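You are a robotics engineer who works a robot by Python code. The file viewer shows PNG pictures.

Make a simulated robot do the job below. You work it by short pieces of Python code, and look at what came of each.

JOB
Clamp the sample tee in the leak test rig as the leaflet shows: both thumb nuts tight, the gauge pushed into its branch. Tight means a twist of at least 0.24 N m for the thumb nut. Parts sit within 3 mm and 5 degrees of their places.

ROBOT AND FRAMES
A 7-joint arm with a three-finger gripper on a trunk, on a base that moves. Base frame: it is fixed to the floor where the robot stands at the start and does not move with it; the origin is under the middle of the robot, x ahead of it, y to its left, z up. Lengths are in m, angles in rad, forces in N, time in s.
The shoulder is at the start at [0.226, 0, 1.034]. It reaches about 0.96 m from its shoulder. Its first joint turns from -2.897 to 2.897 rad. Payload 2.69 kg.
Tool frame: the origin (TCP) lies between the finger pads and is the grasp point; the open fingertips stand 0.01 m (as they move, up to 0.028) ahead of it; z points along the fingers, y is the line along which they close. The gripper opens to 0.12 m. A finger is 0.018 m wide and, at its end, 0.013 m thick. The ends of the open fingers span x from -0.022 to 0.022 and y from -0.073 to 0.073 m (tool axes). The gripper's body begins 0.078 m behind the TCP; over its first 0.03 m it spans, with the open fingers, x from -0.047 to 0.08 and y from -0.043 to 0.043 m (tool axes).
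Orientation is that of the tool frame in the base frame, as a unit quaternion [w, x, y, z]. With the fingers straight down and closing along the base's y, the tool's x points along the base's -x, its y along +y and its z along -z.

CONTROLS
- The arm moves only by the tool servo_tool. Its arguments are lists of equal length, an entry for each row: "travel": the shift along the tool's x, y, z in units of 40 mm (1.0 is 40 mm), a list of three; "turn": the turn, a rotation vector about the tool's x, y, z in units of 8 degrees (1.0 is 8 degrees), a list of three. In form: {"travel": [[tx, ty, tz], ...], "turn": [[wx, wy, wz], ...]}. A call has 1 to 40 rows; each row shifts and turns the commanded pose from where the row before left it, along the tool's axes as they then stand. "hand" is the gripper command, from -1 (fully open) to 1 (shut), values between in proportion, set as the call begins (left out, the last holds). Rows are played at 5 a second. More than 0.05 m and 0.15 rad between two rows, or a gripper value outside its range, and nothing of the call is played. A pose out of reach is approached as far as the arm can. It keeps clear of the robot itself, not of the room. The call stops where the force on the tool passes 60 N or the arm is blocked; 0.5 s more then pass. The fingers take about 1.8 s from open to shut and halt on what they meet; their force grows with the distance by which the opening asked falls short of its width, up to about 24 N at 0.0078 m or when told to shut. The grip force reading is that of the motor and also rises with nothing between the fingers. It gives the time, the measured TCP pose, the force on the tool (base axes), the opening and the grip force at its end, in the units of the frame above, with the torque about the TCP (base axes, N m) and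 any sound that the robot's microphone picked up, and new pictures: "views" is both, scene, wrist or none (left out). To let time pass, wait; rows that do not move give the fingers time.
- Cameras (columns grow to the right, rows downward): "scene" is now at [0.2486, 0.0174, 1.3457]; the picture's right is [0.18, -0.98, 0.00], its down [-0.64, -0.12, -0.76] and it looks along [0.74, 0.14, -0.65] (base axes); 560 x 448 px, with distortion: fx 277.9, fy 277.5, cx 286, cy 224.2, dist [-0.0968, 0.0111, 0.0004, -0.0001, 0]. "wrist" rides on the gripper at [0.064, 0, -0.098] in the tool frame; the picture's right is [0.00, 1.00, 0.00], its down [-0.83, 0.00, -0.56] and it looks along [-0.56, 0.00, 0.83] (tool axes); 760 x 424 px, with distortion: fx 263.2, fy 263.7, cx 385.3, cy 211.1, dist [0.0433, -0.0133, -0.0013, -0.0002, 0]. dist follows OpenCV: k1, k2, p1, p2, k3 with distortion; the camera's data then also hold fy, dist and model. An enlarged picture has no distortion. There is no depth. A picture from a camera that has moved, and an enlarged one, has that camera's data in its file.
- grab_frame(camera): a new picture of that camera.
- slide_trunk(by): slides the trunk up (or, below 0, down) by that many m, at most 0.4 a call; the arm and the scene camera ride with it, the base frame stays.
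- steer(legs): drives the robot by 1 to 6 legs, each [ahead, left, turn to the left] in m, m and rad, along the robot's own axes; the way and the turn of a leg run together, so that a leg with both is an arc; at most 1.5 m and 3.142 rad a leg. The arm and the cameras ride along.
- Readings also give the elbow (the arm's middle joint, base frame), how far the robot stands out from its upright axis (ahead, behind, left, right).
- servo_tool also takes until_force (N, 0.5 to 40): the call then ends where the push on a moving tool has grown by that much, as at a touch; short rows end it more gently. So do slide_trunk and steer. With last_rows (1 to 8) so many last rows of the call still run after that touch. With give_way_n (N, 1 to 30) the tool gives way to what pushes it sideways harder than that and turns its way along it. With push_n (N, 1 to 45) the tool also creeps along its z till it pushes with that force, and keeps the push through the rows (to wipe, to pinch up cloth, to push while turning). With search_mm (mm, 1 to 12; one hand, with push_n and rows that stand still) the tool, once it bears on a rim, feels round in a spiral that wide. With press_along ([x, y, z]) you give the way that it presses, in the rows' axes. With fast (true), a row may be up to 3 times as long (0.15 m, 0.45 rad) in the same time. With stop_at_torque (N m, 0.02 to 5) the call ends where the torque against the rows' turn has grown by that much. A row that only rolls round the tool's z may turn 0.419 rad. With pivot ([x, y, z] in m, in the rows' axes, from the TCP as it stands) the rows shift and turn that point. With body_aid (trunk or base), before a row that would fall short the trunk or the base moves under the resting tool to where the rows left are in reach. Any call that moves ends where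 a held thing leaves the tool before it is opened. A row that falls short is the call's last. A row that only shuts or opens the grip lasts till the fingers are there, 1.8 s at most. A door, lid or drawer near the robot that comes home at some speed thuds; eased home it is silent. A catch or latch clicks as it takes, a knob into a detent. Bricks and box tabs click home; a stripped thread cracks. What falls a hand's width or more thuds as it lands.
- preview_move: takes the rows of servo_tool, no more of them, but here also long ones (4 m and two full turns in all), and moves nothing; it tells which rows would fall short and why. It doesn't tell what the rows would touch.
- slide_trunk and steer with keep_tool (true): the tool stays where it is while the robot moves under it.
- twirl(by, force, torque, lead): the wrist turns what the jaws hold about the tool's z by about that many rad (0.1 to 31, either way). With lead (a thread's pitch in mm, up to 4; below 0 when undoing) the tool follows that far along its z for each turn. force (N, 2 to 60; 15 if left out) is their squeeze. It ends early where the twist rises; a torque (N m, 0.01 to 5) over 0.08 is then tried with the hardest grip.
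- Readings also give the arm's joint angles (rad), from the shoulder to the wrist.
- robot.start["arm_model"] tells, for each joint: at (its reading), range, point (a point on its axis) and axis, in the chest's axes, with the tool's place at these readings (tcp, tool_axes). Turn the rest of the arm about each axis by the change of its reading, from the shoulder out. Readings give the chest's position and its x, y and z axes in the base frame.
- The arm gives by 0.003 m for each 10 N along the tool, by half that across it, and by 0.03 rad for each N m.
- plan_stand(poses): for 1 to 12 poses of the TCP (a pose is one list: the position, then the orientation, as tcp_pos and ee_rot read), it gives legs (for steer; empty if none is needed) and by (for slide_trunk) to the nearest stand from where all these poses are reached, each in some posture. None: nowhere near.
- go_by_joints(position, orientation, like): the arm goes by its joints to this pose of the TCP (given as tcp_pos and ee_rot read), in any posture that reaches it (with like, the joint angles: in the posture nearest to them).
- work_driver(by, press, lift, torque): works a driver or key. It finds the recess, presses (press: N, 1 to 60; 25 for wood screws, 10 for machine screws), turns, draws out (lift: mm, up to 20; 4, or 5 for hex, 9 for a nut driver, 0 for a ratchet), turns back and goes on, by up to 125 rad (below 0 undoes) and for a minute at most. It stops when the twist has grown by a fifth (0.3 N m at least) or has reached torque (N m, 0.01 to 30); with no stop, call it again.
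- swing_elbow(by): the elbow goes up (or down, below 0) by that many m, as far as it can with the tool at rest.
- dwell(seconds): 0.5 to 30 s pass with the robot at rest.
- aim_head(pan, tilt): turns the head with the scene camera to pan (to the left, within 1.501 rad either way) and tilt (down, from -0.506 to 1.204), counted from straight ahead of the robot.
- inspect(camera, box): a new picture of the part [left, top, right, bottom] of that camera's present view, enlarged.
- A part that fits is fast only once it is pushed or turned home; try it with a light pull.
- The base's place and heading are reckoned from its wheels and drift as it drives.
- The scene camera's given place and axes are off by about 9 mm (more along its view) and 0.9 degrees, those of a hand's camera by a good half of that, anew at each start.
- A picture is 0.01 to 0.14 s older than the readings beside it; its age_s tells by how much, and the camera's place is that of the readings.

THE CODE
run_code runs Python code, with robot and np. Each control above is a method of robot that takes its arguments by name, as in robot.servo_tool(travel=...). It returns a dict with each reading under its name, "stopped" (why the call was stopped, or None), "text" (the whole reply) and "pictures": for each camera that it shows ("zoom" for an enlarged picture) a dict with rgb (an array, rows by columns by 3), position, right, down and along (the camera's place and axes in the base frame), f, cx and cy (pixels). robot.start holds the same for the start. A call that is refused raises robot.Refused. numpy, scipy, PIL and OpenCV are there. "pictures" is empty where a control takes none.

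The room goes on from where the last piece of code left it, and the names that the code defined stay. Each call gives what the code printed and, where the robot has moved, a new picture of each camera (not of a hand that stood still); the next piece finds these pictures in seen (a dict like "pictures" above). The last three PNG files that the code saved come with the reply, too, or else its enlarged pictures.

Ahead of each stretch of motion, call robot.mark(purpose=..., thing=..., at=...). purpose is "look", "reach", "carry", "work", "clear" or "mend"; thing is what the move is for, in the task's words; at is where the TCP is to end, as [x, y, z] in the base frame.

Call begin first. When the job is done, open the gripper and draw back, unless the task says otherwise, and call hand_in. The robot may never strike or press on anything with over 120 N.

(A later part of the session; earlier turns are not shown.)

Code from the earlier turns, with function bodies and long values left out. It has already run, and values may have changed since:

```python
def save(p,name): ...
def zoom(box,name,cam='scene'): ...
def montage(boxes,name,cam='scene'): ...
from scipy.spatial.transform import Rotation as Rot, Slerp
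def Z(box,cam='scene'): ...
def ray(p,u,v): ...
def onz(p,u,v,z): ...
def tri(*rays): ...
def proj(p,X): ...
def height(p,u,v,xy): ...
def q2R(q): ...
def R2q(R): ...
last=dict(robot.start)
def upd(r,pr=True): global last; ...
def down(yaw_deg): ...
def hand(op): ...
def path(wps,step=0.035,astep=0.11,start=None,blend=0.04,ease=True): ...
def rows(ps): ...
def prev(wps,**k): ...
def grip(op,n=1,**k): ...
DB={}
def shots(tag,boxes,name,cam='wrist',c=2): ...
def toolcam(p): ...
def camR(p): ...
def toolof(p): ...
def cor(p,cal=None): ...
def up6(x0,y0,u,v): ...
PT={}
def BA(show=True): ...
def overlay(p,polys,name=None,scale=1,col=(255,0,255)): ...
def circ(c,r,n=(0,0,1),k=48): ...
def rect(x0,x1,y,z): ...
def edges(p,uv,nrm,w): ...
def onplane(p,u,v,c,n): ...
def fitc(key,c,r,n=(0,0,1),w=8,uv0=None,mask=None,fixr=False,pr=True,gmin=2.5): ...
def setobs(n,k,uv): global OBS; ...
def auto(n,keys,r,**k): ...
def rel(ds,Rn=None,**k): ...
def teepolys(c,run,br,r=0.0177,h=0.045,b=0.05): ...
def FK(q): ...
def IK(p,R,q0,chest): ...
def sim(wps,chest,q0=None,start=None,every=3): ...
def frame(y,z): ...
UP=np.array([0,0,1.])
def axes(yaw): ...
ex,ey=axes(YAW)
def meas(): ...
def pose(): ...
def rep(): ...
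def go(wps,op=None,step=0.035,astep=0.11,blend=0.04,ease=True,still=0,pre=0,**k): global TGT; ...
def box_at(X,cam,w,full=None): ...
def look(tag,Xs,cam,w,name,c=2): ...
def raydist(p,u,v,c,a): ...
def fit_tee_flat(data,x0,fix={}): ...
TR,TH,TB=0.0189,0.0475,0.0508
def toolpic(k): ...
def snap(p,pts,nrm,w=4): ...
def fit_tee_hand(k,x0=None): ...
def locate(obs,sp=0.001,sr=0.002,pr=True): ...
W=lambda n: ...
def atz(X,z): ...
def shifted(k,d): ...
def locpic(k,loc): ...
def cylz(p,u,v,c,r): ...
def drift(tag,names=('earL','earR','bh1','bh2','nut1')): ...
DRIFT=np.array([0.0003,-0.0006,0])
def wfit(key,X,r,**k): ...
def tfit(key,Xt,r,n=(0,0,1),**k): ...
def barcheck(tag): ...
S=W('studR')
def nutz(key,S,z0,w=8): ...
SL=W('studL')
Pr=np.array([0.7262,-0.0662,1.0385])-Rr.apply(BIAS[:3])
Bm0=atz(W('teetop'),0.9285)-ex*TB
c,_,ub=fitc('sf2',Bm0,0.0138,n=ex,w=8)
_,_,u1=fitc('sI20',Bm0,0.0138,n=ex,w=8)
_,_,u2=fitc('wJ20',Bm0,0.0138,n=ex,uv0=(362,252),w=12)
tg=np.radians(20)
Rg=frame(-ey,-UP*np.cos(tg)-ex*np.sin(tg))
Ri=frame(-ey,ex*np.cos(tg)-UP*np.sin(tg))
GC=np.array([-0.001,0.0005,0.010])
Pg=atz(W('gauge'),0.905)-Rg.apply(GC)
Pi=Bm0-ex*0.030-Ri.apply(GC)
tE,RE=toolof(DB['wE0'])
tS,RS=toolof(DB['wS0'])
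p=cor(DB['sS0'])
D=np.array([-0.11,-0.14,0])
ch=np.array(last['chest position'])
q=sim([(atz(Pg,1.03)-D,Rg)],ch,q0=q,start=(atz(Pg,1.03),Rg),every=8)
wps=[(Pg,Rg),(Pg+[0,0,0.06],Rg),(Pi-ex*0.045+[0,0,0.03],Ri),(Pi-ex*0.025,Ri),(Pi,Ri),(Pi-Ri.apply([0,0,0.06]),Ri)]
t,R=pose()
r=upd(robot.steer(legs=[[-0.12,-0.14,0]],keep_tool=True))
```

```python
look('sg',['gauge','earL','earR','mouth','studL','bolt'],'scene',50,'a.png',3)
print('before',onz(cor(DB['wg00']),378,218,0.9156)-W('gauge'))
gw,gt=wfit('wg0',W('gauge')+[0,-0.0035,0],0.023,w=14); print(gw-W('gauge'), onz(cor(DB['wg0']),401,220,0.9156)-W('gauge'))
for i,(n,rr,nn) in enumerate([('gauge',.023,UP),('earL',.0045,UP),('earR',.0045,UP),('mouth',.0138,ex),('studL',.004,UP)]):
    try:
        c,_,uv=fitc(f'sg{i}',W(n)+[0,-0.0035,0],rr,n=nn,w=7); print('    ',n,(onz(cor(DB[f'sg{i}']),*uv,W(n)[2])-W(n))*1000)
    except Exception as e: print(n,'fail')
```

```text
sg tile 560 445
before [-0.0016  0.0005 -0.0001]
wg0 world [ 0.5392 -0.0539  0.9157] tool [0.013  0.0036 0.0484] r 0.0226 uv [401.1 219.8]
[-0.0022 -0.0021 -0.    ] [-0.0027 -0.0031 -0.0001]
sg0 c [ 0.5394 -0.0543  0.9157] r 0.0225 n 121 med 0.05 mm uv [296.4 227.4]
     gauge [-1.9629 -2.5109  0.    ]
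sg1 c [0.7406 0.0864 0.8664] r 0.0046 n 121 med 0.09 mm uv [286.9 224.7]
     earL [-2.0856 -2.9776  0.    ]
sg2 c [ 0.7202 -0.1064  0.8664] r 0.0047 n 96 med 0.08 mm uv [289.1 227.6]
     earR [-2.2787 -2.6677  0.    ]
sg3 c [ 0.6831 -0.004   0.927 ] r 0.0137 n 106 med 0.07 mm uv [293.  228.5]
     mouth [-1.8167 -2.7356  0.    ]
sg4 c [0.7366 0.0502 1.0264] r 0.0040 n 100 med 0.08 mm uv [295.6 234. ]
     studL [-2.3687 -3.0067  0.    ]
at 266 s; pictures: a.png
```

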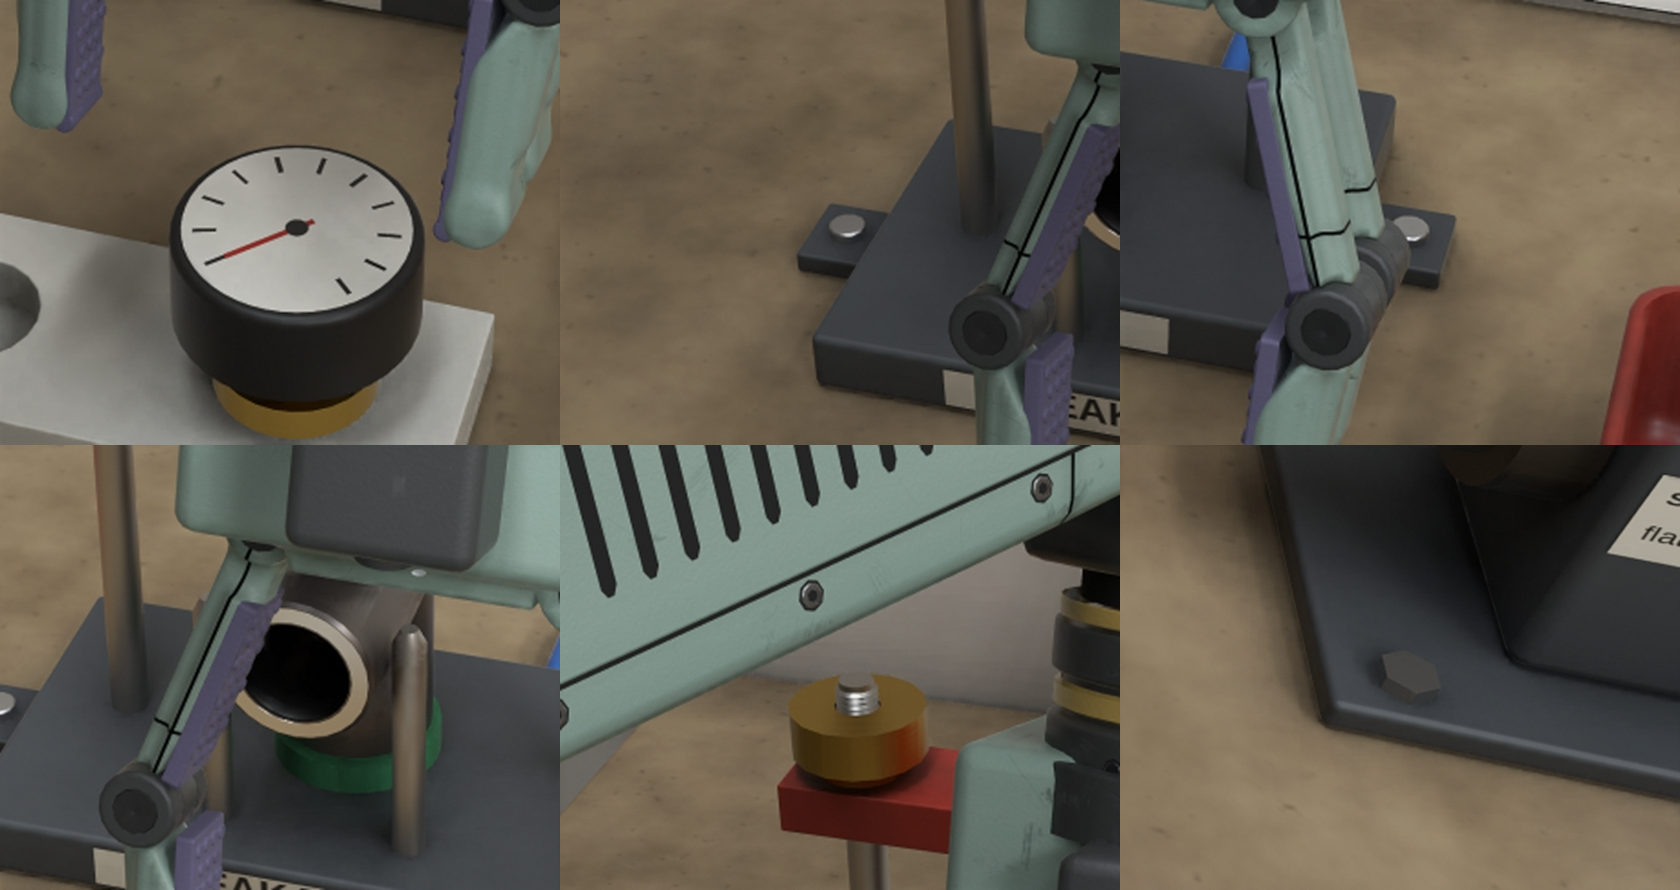

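```python
DRIFT=DRIFT+[-0.0021,-0.0028,0]
t,R=pose(); Rg2=Rot.concatenate([R,Rg]).mean()
Pg=atz(gw,0.905)-Rg2.apply(GC)
robot.mark(purpose='reach',thing='gauge',at=[float(x) for x in Pg])
r=go([(Pg+[0,0,0.025],Rg2),(Pg,Rg2)],step=0.018,blend=0.01); rep(); t,R=pose()
look('wh',[W('gauge')],'wrist',240,'a.png')
gw2,gt2=wfit('wh0',gw,0.0226,w=10); print('dial centre in tool',R.inv().apply(atz(gw2,0.905)-t))
if np.linalg.norm((R.inv().apply(atz(gw2,0.905)-t)-GC)[:2])<0.002:
    r=grip(0.0); rep()
    look('wh',[W('gauge')],'wrist',240,'a.png'); gw2,gt2=wfit('wh0',gw,0.0226,w=10)
look('sh',[W('gauge')],'scene',70,'b.png')
```

```text
t 267.3 tcp [0.5429, -0.0524, 0.9138] q [-0.012, 0.983, -0.056, -0.173] F [-0.8, 0.5, 0.1] T [-0.01, 0.02, -0.01] gap 0.0721 gf 0.1 
  j [-0.986, 1.847, 1.576, 1.637, 1.115, 1.848, -0.557] elb [0.3155, 0.1276, 1.1339] stop None ["joints allow a turn about the tool's z of: [3.491, -2.618]"]
  meas [ 0.5423 -0.0526  0.9142] z [-0.3391  0.0422 -0.9398] y [-0.1098 -0.9939 -0.005 ]
wh tile 760 422
wh0 world [ 0.5395 -0.0534  0.9157] tool [-0.0039  0.0004 -0.0003] r 0.0226 uv [376.3 219.4]
dial centre in tool [-0.0003  0.0004  0.0098]
t 268.5 tcp [0.543, -0.0525, 0.9139] q [-0.012, 0.983, -0.056, -0.173] F [0.4, 0.0, -0.2] T [-0.01, -0.01, 0.01] gap 0.0497 gf 23.5 
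  j [-0.986, 1.847, 1.576, 1.637, 1.115, 1.848, -0.559] elb [0.3155, 0.1276, 1.1339] stop None ['mean force: [-0.18, -0.37, 0.0]', "joints allow a turn about the tool's z of: [3.491, -2.618]"]
  meas [ 0.5424 -0.0528  0.9142] z [-0.3388  0.0425 -0.9399] y [-0.1098 -0.9939 -0.0053]
wh tile 760 422
wh0 world [ 0.5387 -0.0523  0.9157] tool [-0.004  -0.0001 -0.0001] r 0.0226 uv [373.  219.1]
sh tile 560 445
at 269 s; pictures: scene, wrist, a.png, b.png
```

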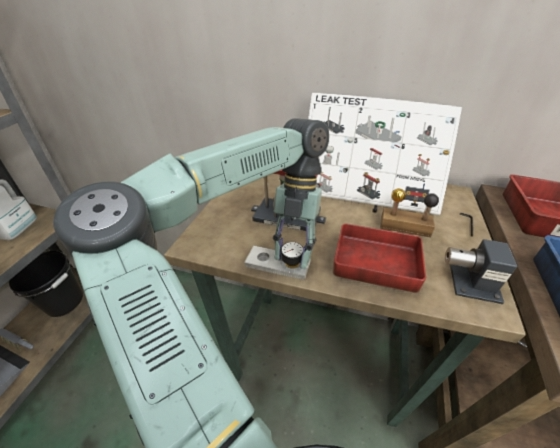

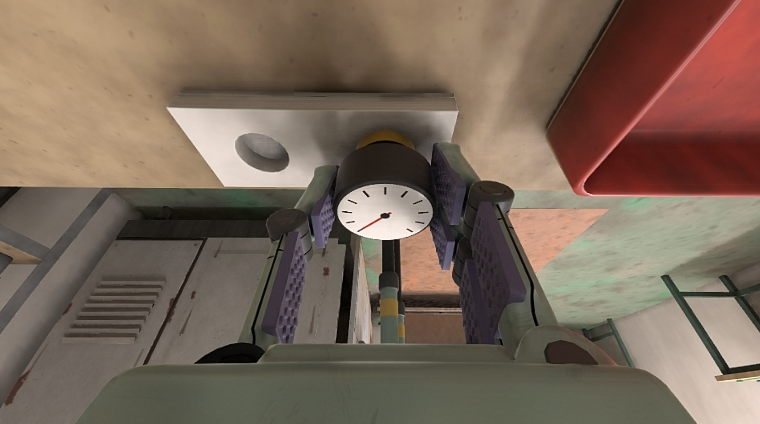

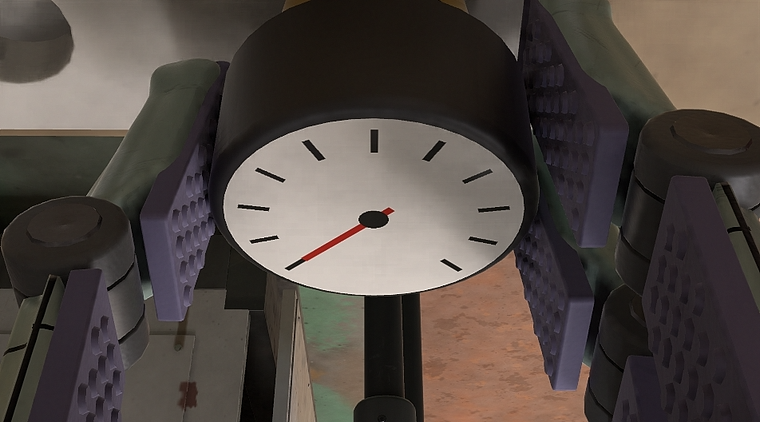

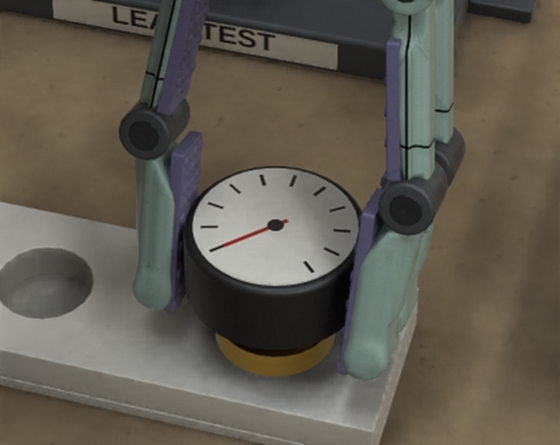

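```python
GF=np.array([-0.004,-0.0001,-0.0001]); GS=np.array([np.sin(tg),0,np.cos(tg)])
t,R=pose(); M=W('mouth'); Ppre=M-ex*0.071-Ri.apply(GF); Pi=M-ex*0.041-Ri.apply(GF); print(Ppre,Pi)
wps=[(t+[0,0,0.05],R),(Ppre-ex*0.012+[0,0,0.012],Ri),(Ppre,Ri)]
r=prev(wps,step=0.025,blend=0.02)
if 'every row is in reach' in r['text']:
    robot.mark(purpose='carry',thing='gauge',at=[float(x) for x in Pi])
    r=go(wps,step=0.025,blend=0.02); rep(); t,R=pose()
    look('wi',[M,t+R.apply(GF),W('studL'),W('studR')],'wrist',[170,200,130,130],'a.png')
    look('si',[M-ex*0.025],'scene',55,'b.png')
```

```text
[0.6117 0.0027 0.9321] [ 0.6416 -0.0004  0.9321]
19 rows
every row is in reach
t 272.7 tcp [0.6128, 0.0029, 0.9338] q [0.033, 0.819, -0.045, 0.571] F [1.2, -0.1, -1.7] T [0.01, 0.0, 0.03] gap 0.0497 gf 23.6 
  j [-1.689, 1.276, 1.518, 2.346, 2.47, 0.782, -0.752] elb [0.0895, 0.2053, 0.9329] stop None ["joints allow a turn about the tool's z of: [4.538, -2.967]"]
  meas [0.6121 0.0028 0.9334] z [ 0.9328 -0.1045 -0.3449] y [-0.1085 -0.9941  0.0075]
wi tile 760 422
si tile 560 445
at 273 s; pictures: scene, wrist, a.png, b.png
```

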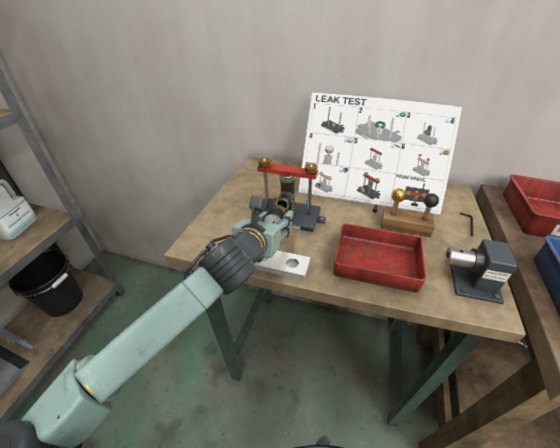

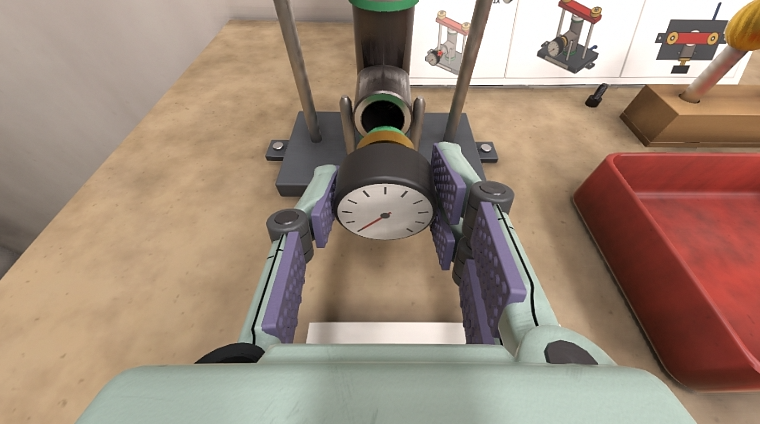

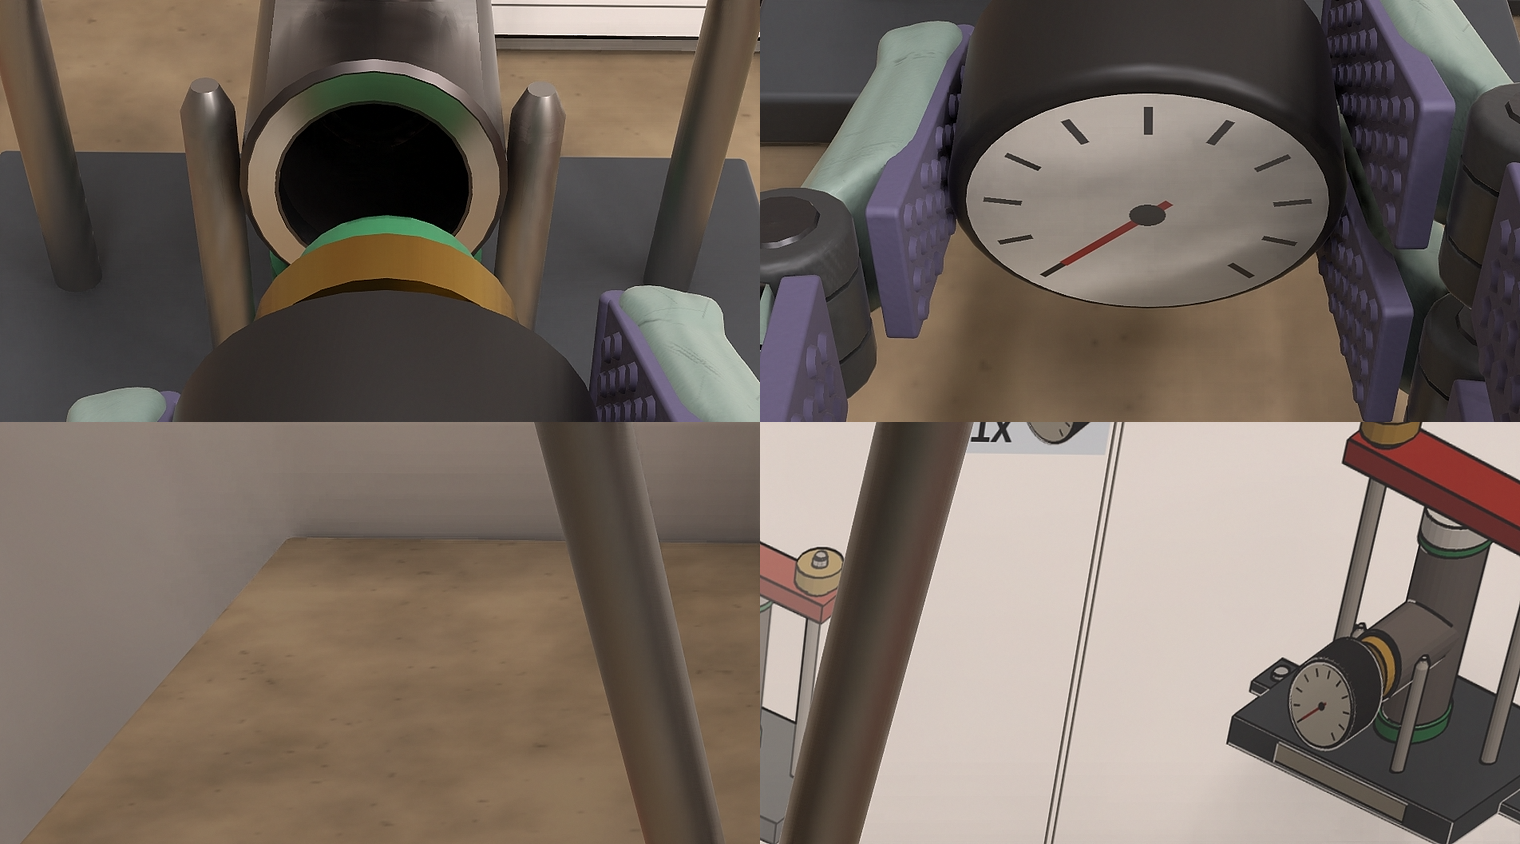

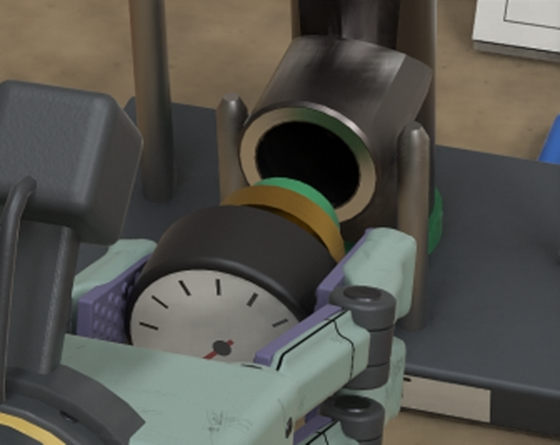

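```python
look('wi2',['earL','earR'],'wrist',126,'a.png')
_,_,um=fitc('wi0',M,0.0179,n=ex,uv0=(373,190),w=8,mask=lambda u,v:v<235)
_,_,ue1=fitc('wi20',W('earL'),0.0045,w=10); _,_,ue2=fitc('wi21',W('earR'),0.0045,w=10)
loc=locate([('wi0',M,um),('wi0',W('pinL'),(204,86)),('wi0',W('pinR'),(540,90)),('wi20',W('earL'),ue1),('wi21',W('earR'),ue2)],sp=0.003,sr=0.003); t,R=loc
gf=tfit('wi1',GF,0.0226,n=GS,w=6)
col=tfit('wi0',GF+GS*0.041,0.017,n=GS,w=8,mask=lambda u,v:v<290,fixr=True)
Fw=t+R.apply(gf); Sw=R.apply(GS); print('axis',Sw,'vs',ex)
for s in (0,0.041,0.052):
    d=Fw+Sw*s-M; print(s,'along,left,up mm',np.array([d@ex,d@ey,d[2]])*1000)
X,e=tri(ray(locpic('wi1',loc),387,215),ray(cor(DB['si0']),221,347)); d=X-M; print('face by two cameras',np.array([d@ex,d@ey,d[2]])*1000,e)
fitc('si0',M,0.0138,n=ex,w=5,mask=lambda u,v:v<175 or u>340); print(M)
tc_,Rc_=toolof(DB['wi0'])
overlay(DB['wi0'],[circ(tc_+Rc_@(gf+GS*s),r_,Rc_@GS) for s,r_ in[(0.041,0.017),(0.034,0.017),(0.0216,0.025),(0.051,0.0128)]],'b.png',2)
```

```text
wi2 tile 760 422
wi0 c [ 0.681  -0.0038  0.9313] r 0.0176 n 78 med 0.07 mm uv [373.5 190.7]
wi20 c [0.7401 0.0872 0.8664] r 0.0046 n 62 med 0.11 mm uv [394.  218.6]
wi21 c [ 0.7231 -0.1061  0.8664] r 0.0046 n 118 med 0.04 mm uv [401.  205.8]
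locate d mm [-2.5267 -1.1501 -2.1595] mrad [-1.0424 -9.039  -6.652 ] res mm [-0.1   0.36 -0.06  0.68 -0.28  0.23 -0.09 -0.96  0.54 -0.27]
wi1 tool [-0.0039 -0.0001 -0.0001] r 0.0225 uv [387.  214.9]
wi0 tool [ 0.0111 -0.      0.038 ] r 0.0170 uv [385.7 346.5]
axis [ 0.9936 -0.1129  0.0082] vs [ 0.9944 -0.1054  0.    ]
0 along,left,up mm [-73.2054  -1.4025  -1.5591]
0.041 along,left,up mm [-32.2079  -1.7142  -1.2237]
0.052 along,left,up mm [-21.2086  -1.7978  -1.1337]
face by two cameras [-74.3747  -1.5389   0.3466] [0.0002, 0.0002]
si0 c [ 0.6809 -0.0043  0.9284] r 0.0138 n 86 med 0.01 mm uv [306.8 166.7]
[ 0.6809 -0.0045  0.9284]
at 273 s; pictures: a.png, b.png
```

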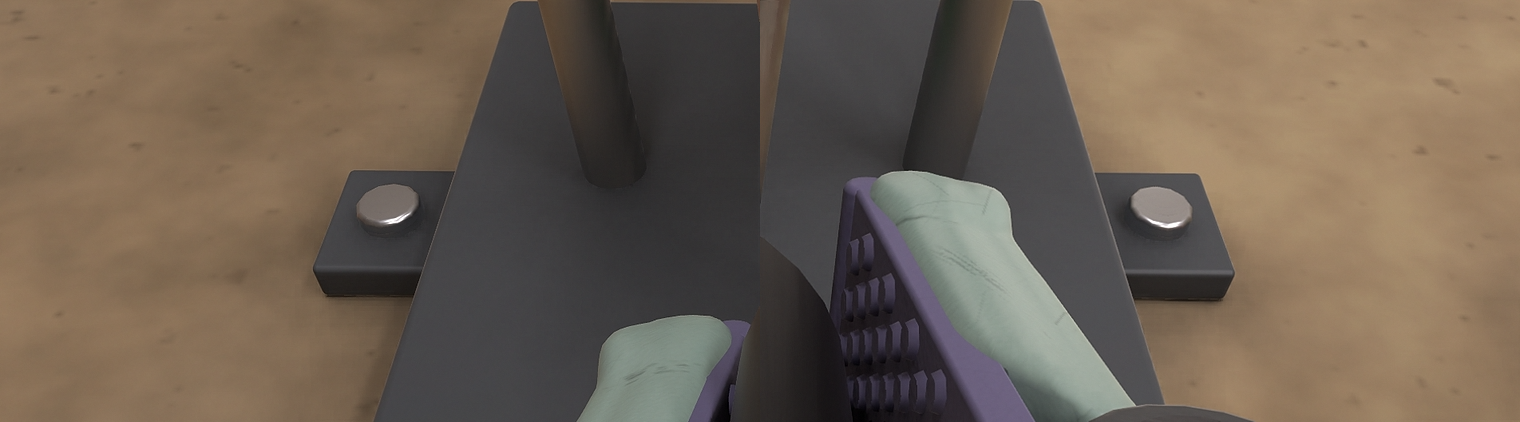

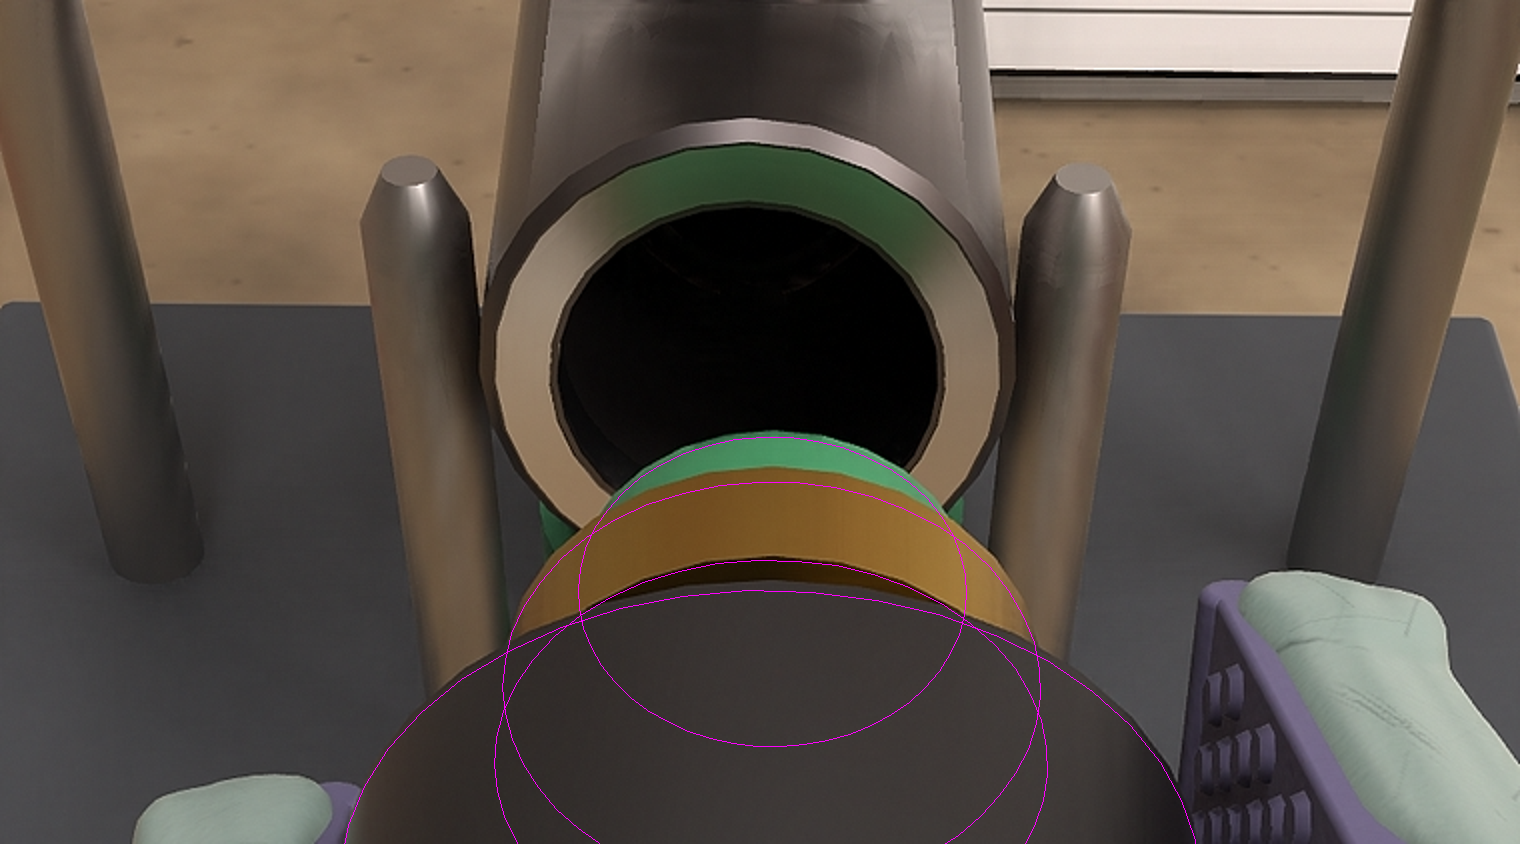

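```python
_,_,ue1=fitc('wi20',W('earL'),0.0045,uv0=(388,204),w=3)
loc=locate([('wi0',M,um),('wi0',W('pinL'),(204,86)),('wi0',W('pinR'),(540,90)),('wi20',W('earL'),ue1),('wi21',W('earR'),ue2)],sp=0.003,sr=0.003); t,R=loc
Fw=t+R.apply(gf); Sw=R.apply(GS); print('axis',Sw,'vs',ex,'y',R.apply([0,1,0]))
for s in (0,0.042,0.054):
    d=Fw+Sw*s-M; print(s,'along,left,up mm',np.array([d@ex,d@ey,d[2]])*1000)
_,_,uf=fitc('si0',Fw,0.0225,n=Sw,uv0=(221,347),w=3,mask=lambda u,v:v<335 and u<300,fixr=True)
X,e=tri(ray(locpic('wi1',loc),387,215),ray(cor(DB['si0']),221.5,347.5)); d=X-M; print('face by two cameras',np.array([d@ex,d@ey,d[2]])*1000,e)
X,e=tri(ray(locpic('wi0',loc),*um),ray(cor(DB['si0']),306.8,166.7)); d=X-M; print('mouth by two cameras',np.array([d@ex,d@ey,d[2]])*1000,e)
# branch direction from its two outlines in the wrist picture
p=locpic('wi0',loc); print([round(raydist(p,u,v,M,ex),4) for u,v in[(259,2),(243,140),(491,2),(506,140)]])
```

```text
wi20 c [0.7438 0.0888 0.8664] r 0.0047 n 110 med 0.06 mm uv [387.1 203.4]
locate d mm [-2.1086 -1.5588 -2.2202] mrad [-7.1587 -1.414  -2.8473] res mm [-0.21  0.13 -0.19  0.12 -0.18  0.09  0.23 -0.07  0.36 -0.23]
axis [ 0.994  -0.1092  0.0013] vs [ 0.9944 -0.1054  0.    ] y [-0.1092 -0.994   0.0092]
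0 along,left,up mm [-72.7718  -1.7952  -1.61  ]
0.042 along,left,up mm [-30.7722  -1.9546  -1.5571]
0.054 along,left,up mm [-18.7722  -2.0001  -1.542 ]
si0 c [0.6084 0.002  0.9274] r 0.0225 n 51 med 0.00 mm uv [221.3 347.8]
face by two cameras [-74.1197  -1.7712   0.2461] [0.0, 0.0]
mouth by two cameras [-1.4356 -0.2129  1.122 ] [0.0, 0.0]
[np.float64(0.019), np.float64(0.0188), np.float64(0.0194), np.float64(0.0195)]
at 273 s; pictures: none, as the robot has not moved
```

```python
r=rel([ex*0.012+ey*0.0017+UP*0.0012],step=0.006); rep()
def gcheck(tag,guess):
    global loc
    t0,R0=pose()
    look(tag,[M,t0+R0.apply(GF),'earL','earR'],'wrist',[170,200,126,126],'a.png'); look('s'+tag,[M-ex*0.02],'scene',50,'b.png')
    ob=[]
    for k,n,rr,w in[('0','pinL',.002,7),('0','pinR',.002,7),('2','earL',.0046,7),('3','earR',.0046,7)]:
        uv0=proj(locpic(tag+k,guess),W(n))[0]; _,_,uv=fitc(tag+k,W(n),rr,uv0=uv0,w=w,fixr=True); ob.append((tag+k,W(n),uv))
    loc=locate(ob,sp=0.003,sr=0.003); t,R=loc
    g=tfit(tag+'1',gf,0.0225,n=GS,w=10); Fw=t+R.apply(g); Sw=R.apply(GS); print('axis',Sw)
    for s in (0,0.042):
        d=Fw+Sw*s-M; print(s,'along,left,up mm',np.array([d@ex,d@ey,d[2]])*1000)
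gcheck('wj',(loc[0]+ex*0.012+ey*0.0017+UP*0.0012,loc[1]))
```

```text
t 274.1 tcp [0.6242, 0.0032, 0.9328] q [0.031, 0.82, -0.043, 0.571] F [-0.4, -0.1, -1.1] T [0.01, 0.03, 0.01] gap 0.0497 gf 23.8 
  j [-1.655, 1.278, 1.508, 2.311, 2.466, 0.784, -0.75] elb [0.1001, 0.2039, 0.9348] stop None ["joints allow a turn about the tool's z of: [4.538, -2.967]"]
  meas [0.6243 0.0028 0.9329] z [ 0.9325 -0.1012 -0.3468] y [-0.1053 -0.9944  0.0071]
wj tile 760 422
swj tile 560 445
wj0 c [0.6994 0.0175 0.9365] r 0.0020 n 112 med 0.01 mm uv [210.  84.]
wj0 c [ 0.6942 -0.0306  0.9366] r 0.0020 n 116 med 0.00 mm uv [560.1  88.2]
wj2 c [0.7428 0.0868 0.8664] r 0.0046 n 107 med 0.06 mm uv [398.1 207.1]
wj3 c [ 0.722  -0.1065  0.8664] r 0.0046 n 117 med 0.05 mm uv [402.8 211.2]
locate d mm [-1.9629 -0.796  -1.9602] mrad [-6.5744 -1.6907 -2.0931] res mm [-0.2   0.17 -0.32  0.19  0.16 -0.09  0.37 -0.25]
wj1 tool [-0.0039 -0.0001 -0.0001] r 0.0225 uv [390.7 212.9]
axis [ 0.9941 -0.1081  0.0002]
0 along,left,up mm [-60.5764   0.5403  -0.5211]
0.042 along,left,up mm [-18.5765   0.4254  -0.512 ]
at 274 s; pictures: scene, wrist, a.png, b.png
```

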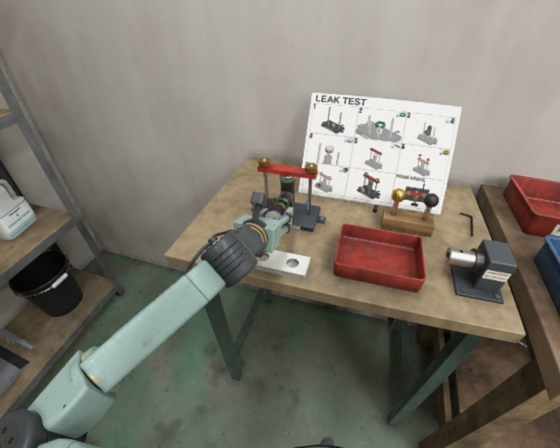

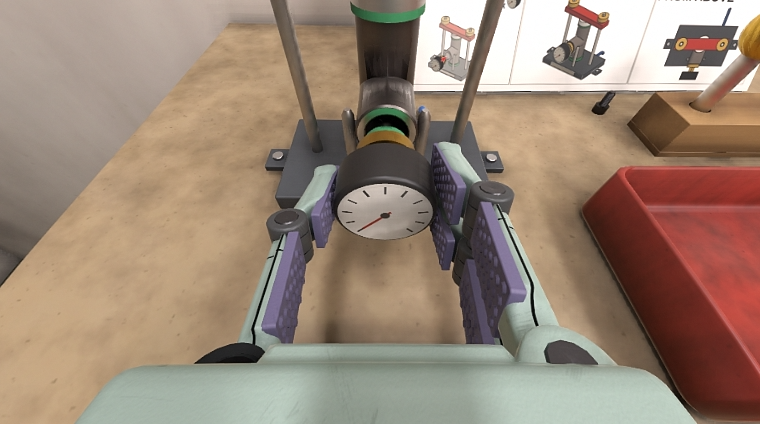

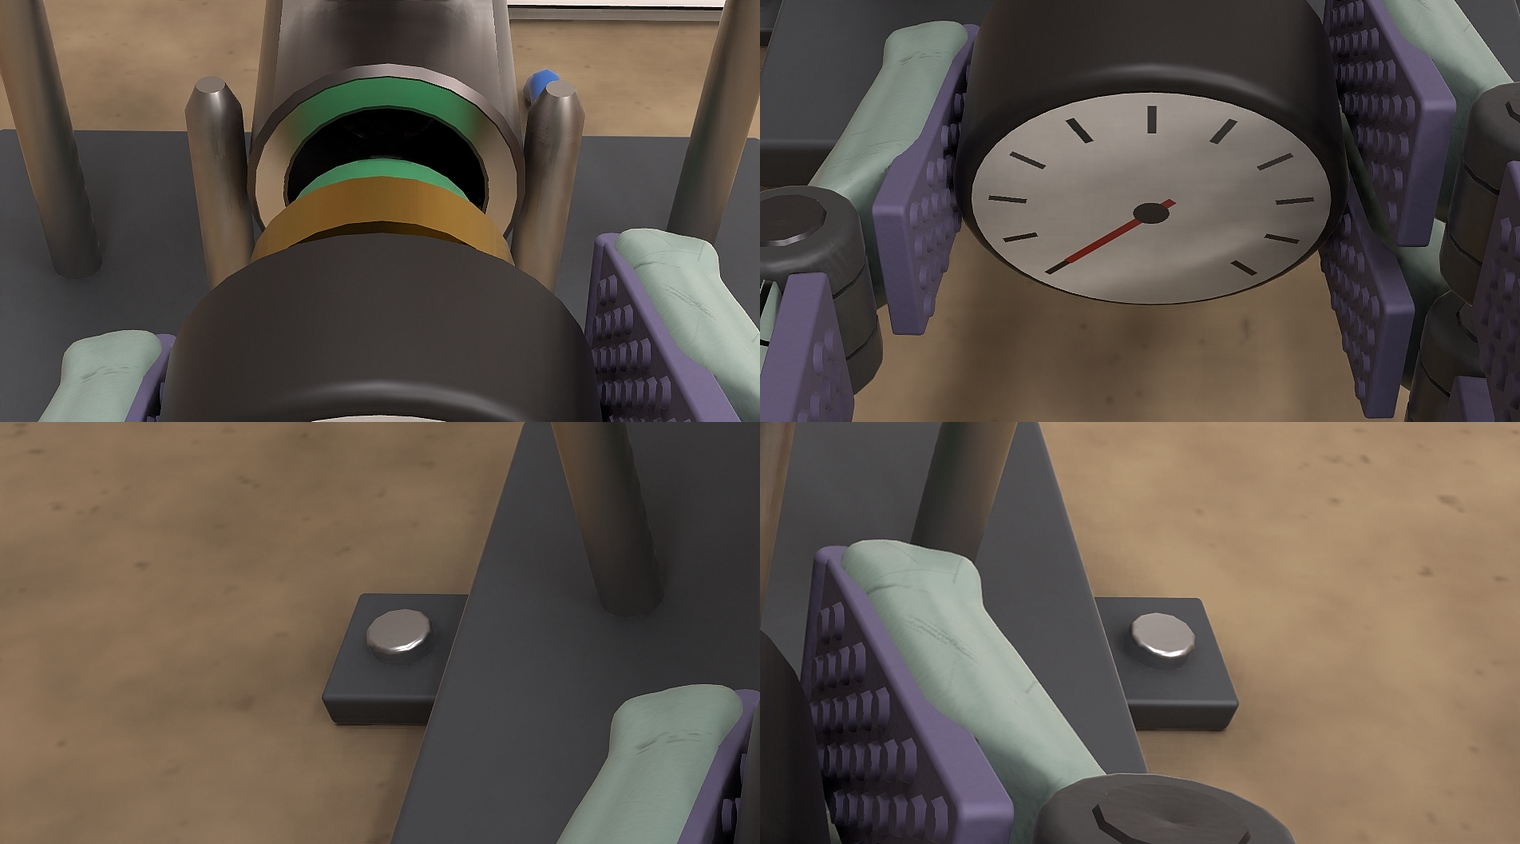

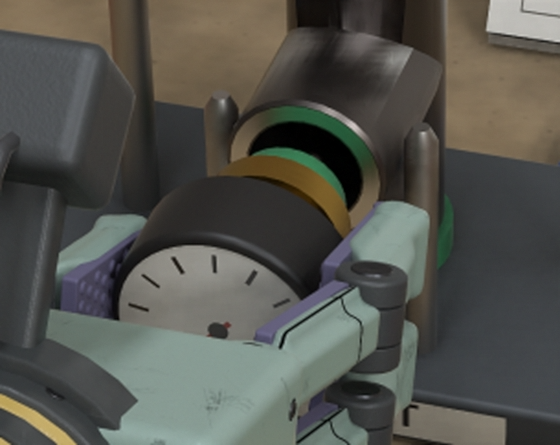

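```python
robot.mark(purpose='work',thing='gauge',at=[float(x) for x in Pi])
tb,_=pose(); locb=loc
r=rel([ex*0.026-ey*0.0002+UP*0.0002],step=0.0018,ease=False,until_force=22); rep()
gcheck('wk',(locb[0]+pose()[0]-tb,locb[1]))
```

```text
t 277.3 tcp [0.6425, -0.0002, 0.9332] q [0.033, 0.82, -0.044, 0.569] F [-19.7, 0.9, -2.9] T [0.01, 0.17, -0.13] gap 0.0497 gf 24.2 
  j [-1.595, 1.285, 1.496, 2.26, 2.468, 0.785, -0.757] elb [0.1209, 0.2033, 0.9401] stop None ["joints allow a turn about the tool's z of: [4.538, -3.142]", 'heard: snap']
  meas [0.6425 0.0001 0.9341] z [ 0.9309 -0.1042 -0.3502] y [-0.1078 -0.9941  0.0092]
wk tile 760 422
swk tile 560 445
wk0 c [0.7016 0.0181 0.9365] r 0.0020 n 115 med 0.05 mm uv [193.9  66. ]
wk0 c [ 0.6964 -0.0308  0.9366] r 0.0020 n 117 med 0.04 mm uv [566.2  70. ]
wk2 c [0.7446 0.0877 0.8664] r 0.0046 n 105 med 0.07 mm uv [394.5 198.6]
wk3 c [ 0.7239 -0.1072  0.8664] r 0.0046 n 117 med 0.06 mm uv [407.4 199.4]
locate d mm [-2.6089 -0.2038 -1.8009] mrad [-3.4377 -2.7066 -1.6441] res mm [-0.08  0.18 -0.22  0.27  0.03 -0.19  0.27 -0.23]
wk1 tool [-0.0042  0.     -0.    ] r 0.0224 uv [383.8 210.6]
axis [ 0.994  -0.1096 -0.0057]
0 along,left,up mm [-42.7258  -0.0007  -0.0503]
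0.042 along,left,up mm [-0.7269 -0.1774 -0.2887]
at 277 s; pictures: scene, wrist, a.png, b.png
```

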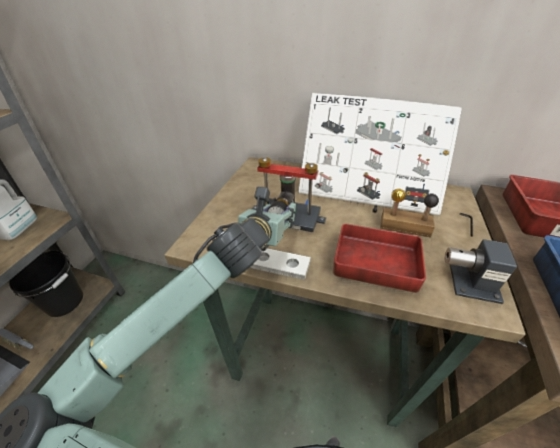

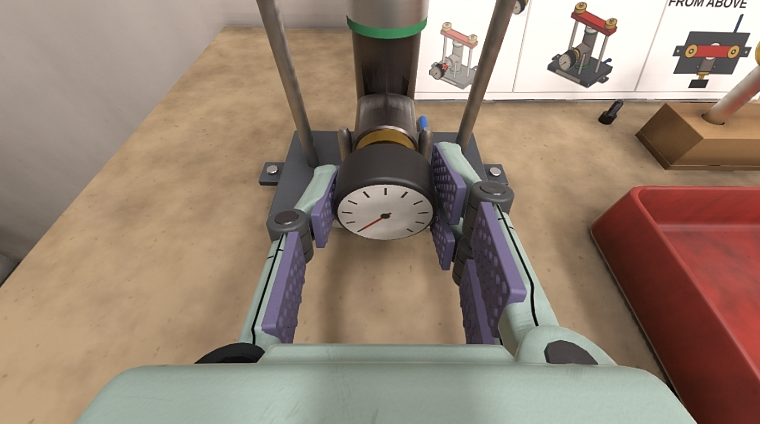

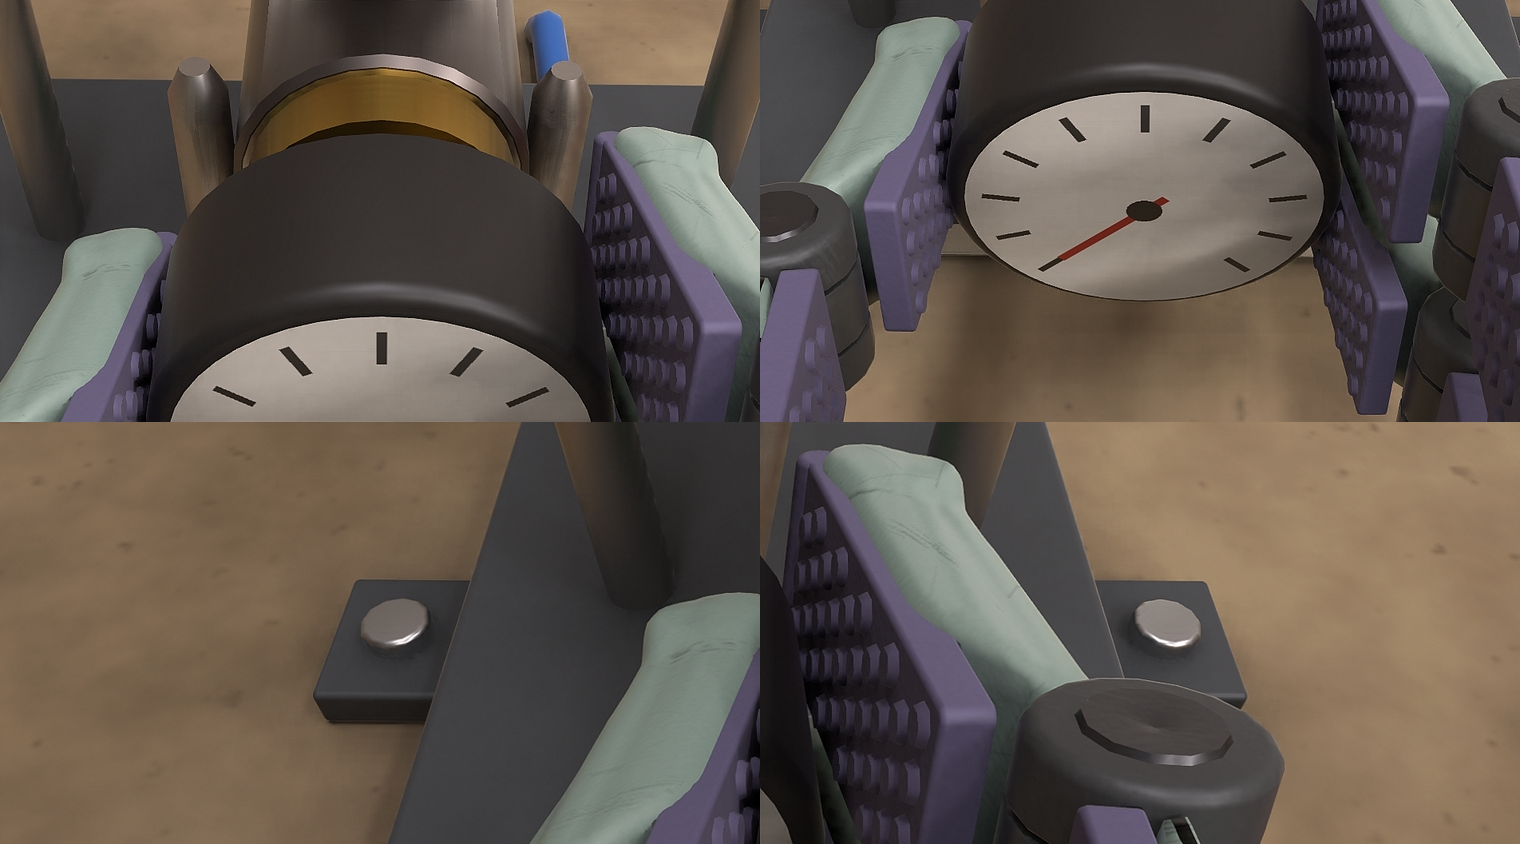

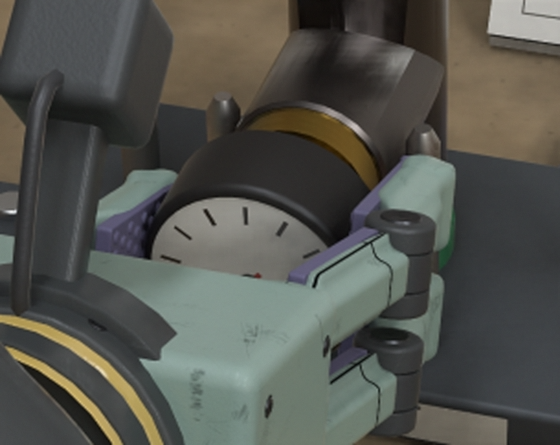

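```python
r=rel([-ex*0.0015],step=0.002,ease=False,still=2); F=np.array(r['mean force'])@ex; print('F along',F)
if F<-8:
    back=(3.5-F)*0.00033
    r=rel([-ex*back],step=0.002,ease=False,still=3); F=np.array(r['mean force'])@ex; print('back',back,'F along',F)
rep()
gcheck('wl',loc)
```

```text
t 278.0 tcp [0.6428, -0.0003, 0.9332] q [0.033, 0.821, -0.044, 0.569] F [-15.5, 1.5, -2.3] T [-0.01, 0.12, -0.1] gap 0.0497 gf 23.7 
  j [-1.597, 1.286, 1.496, 2.26, 2.466, 0.785, -0.756] elb [0.1209, 0.2033, 0.9401] stop None ['mean force: [-15.91, 1.46, -2.91]', "joints allow a turn about the tool's z of: [4.538, -3.142]"]
F along -15.975264656424583
t 279.5 tcp [0.6428, -0.0003, 0.9331] q [0.033, 0.819, -0.045, 0.57] F [3.4, -0.9, 0.6] T [0.01, 0.0, -0.05] gap 0.0497 gf 24.3 
  j [-1.6, 1.281, 1.496, 2.264, 2.471, 0.782, -0.754] elb [0.1191, 0.2047, 0.935] stop None ['mean force: [0.91, -0.5, -0.39]', "joints allow a turn about the tool's z of: [4.538, -3.142]"]
back 0.006426837336620113 F along 0.957629725262491
  meas [0.643  0.0002 0.934 ] z [ 0.9322 -0.106  -0.3461] y [-0.1099 -0.9939  0.0083]
wl tile 760 422
swl tile 560 445
wl0 c [0.7023 0.0184 0.9365] r 0.0020 n 113 med 0.05 mm uv [188.9  64.5]
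wl0 c [ 0.697  -0.0306  0.9366] r 0.0020 n 117 med 0.05 mm uv [561.4  68.2]
wl2 c [0.7455 0.0881 0.8664] r 0.0046 n 106 med 0.08 mm uv [393.1 195.1]
wl3 c [ 0.7245 -0.1071  0.8664] r 0.0046 n 113 med 0.07 mm uv [401.  196.9]
locate d mm [-2.7969 -0.3245 -1.8332] mrad [-3.8153 -2.5349 -1.3175] res mm [-0.08  0.19 -0.23  0.25  0.03 -0.16  0.27 -0.24]
wl1 tool [-0.0046  0.0001  0.0001] r 0.0226 uv [384.1 210.8]
axis [ 0.9938 -0.1113 -0.0015]
0 along,left,up mm [-42.3773  -0.0199  -0.5882]
0.042 along,left,up mm [-0.3781 -0.2685 -0.6492]
at 280 s; pictures: scene, wrist, a.png, b.png
```

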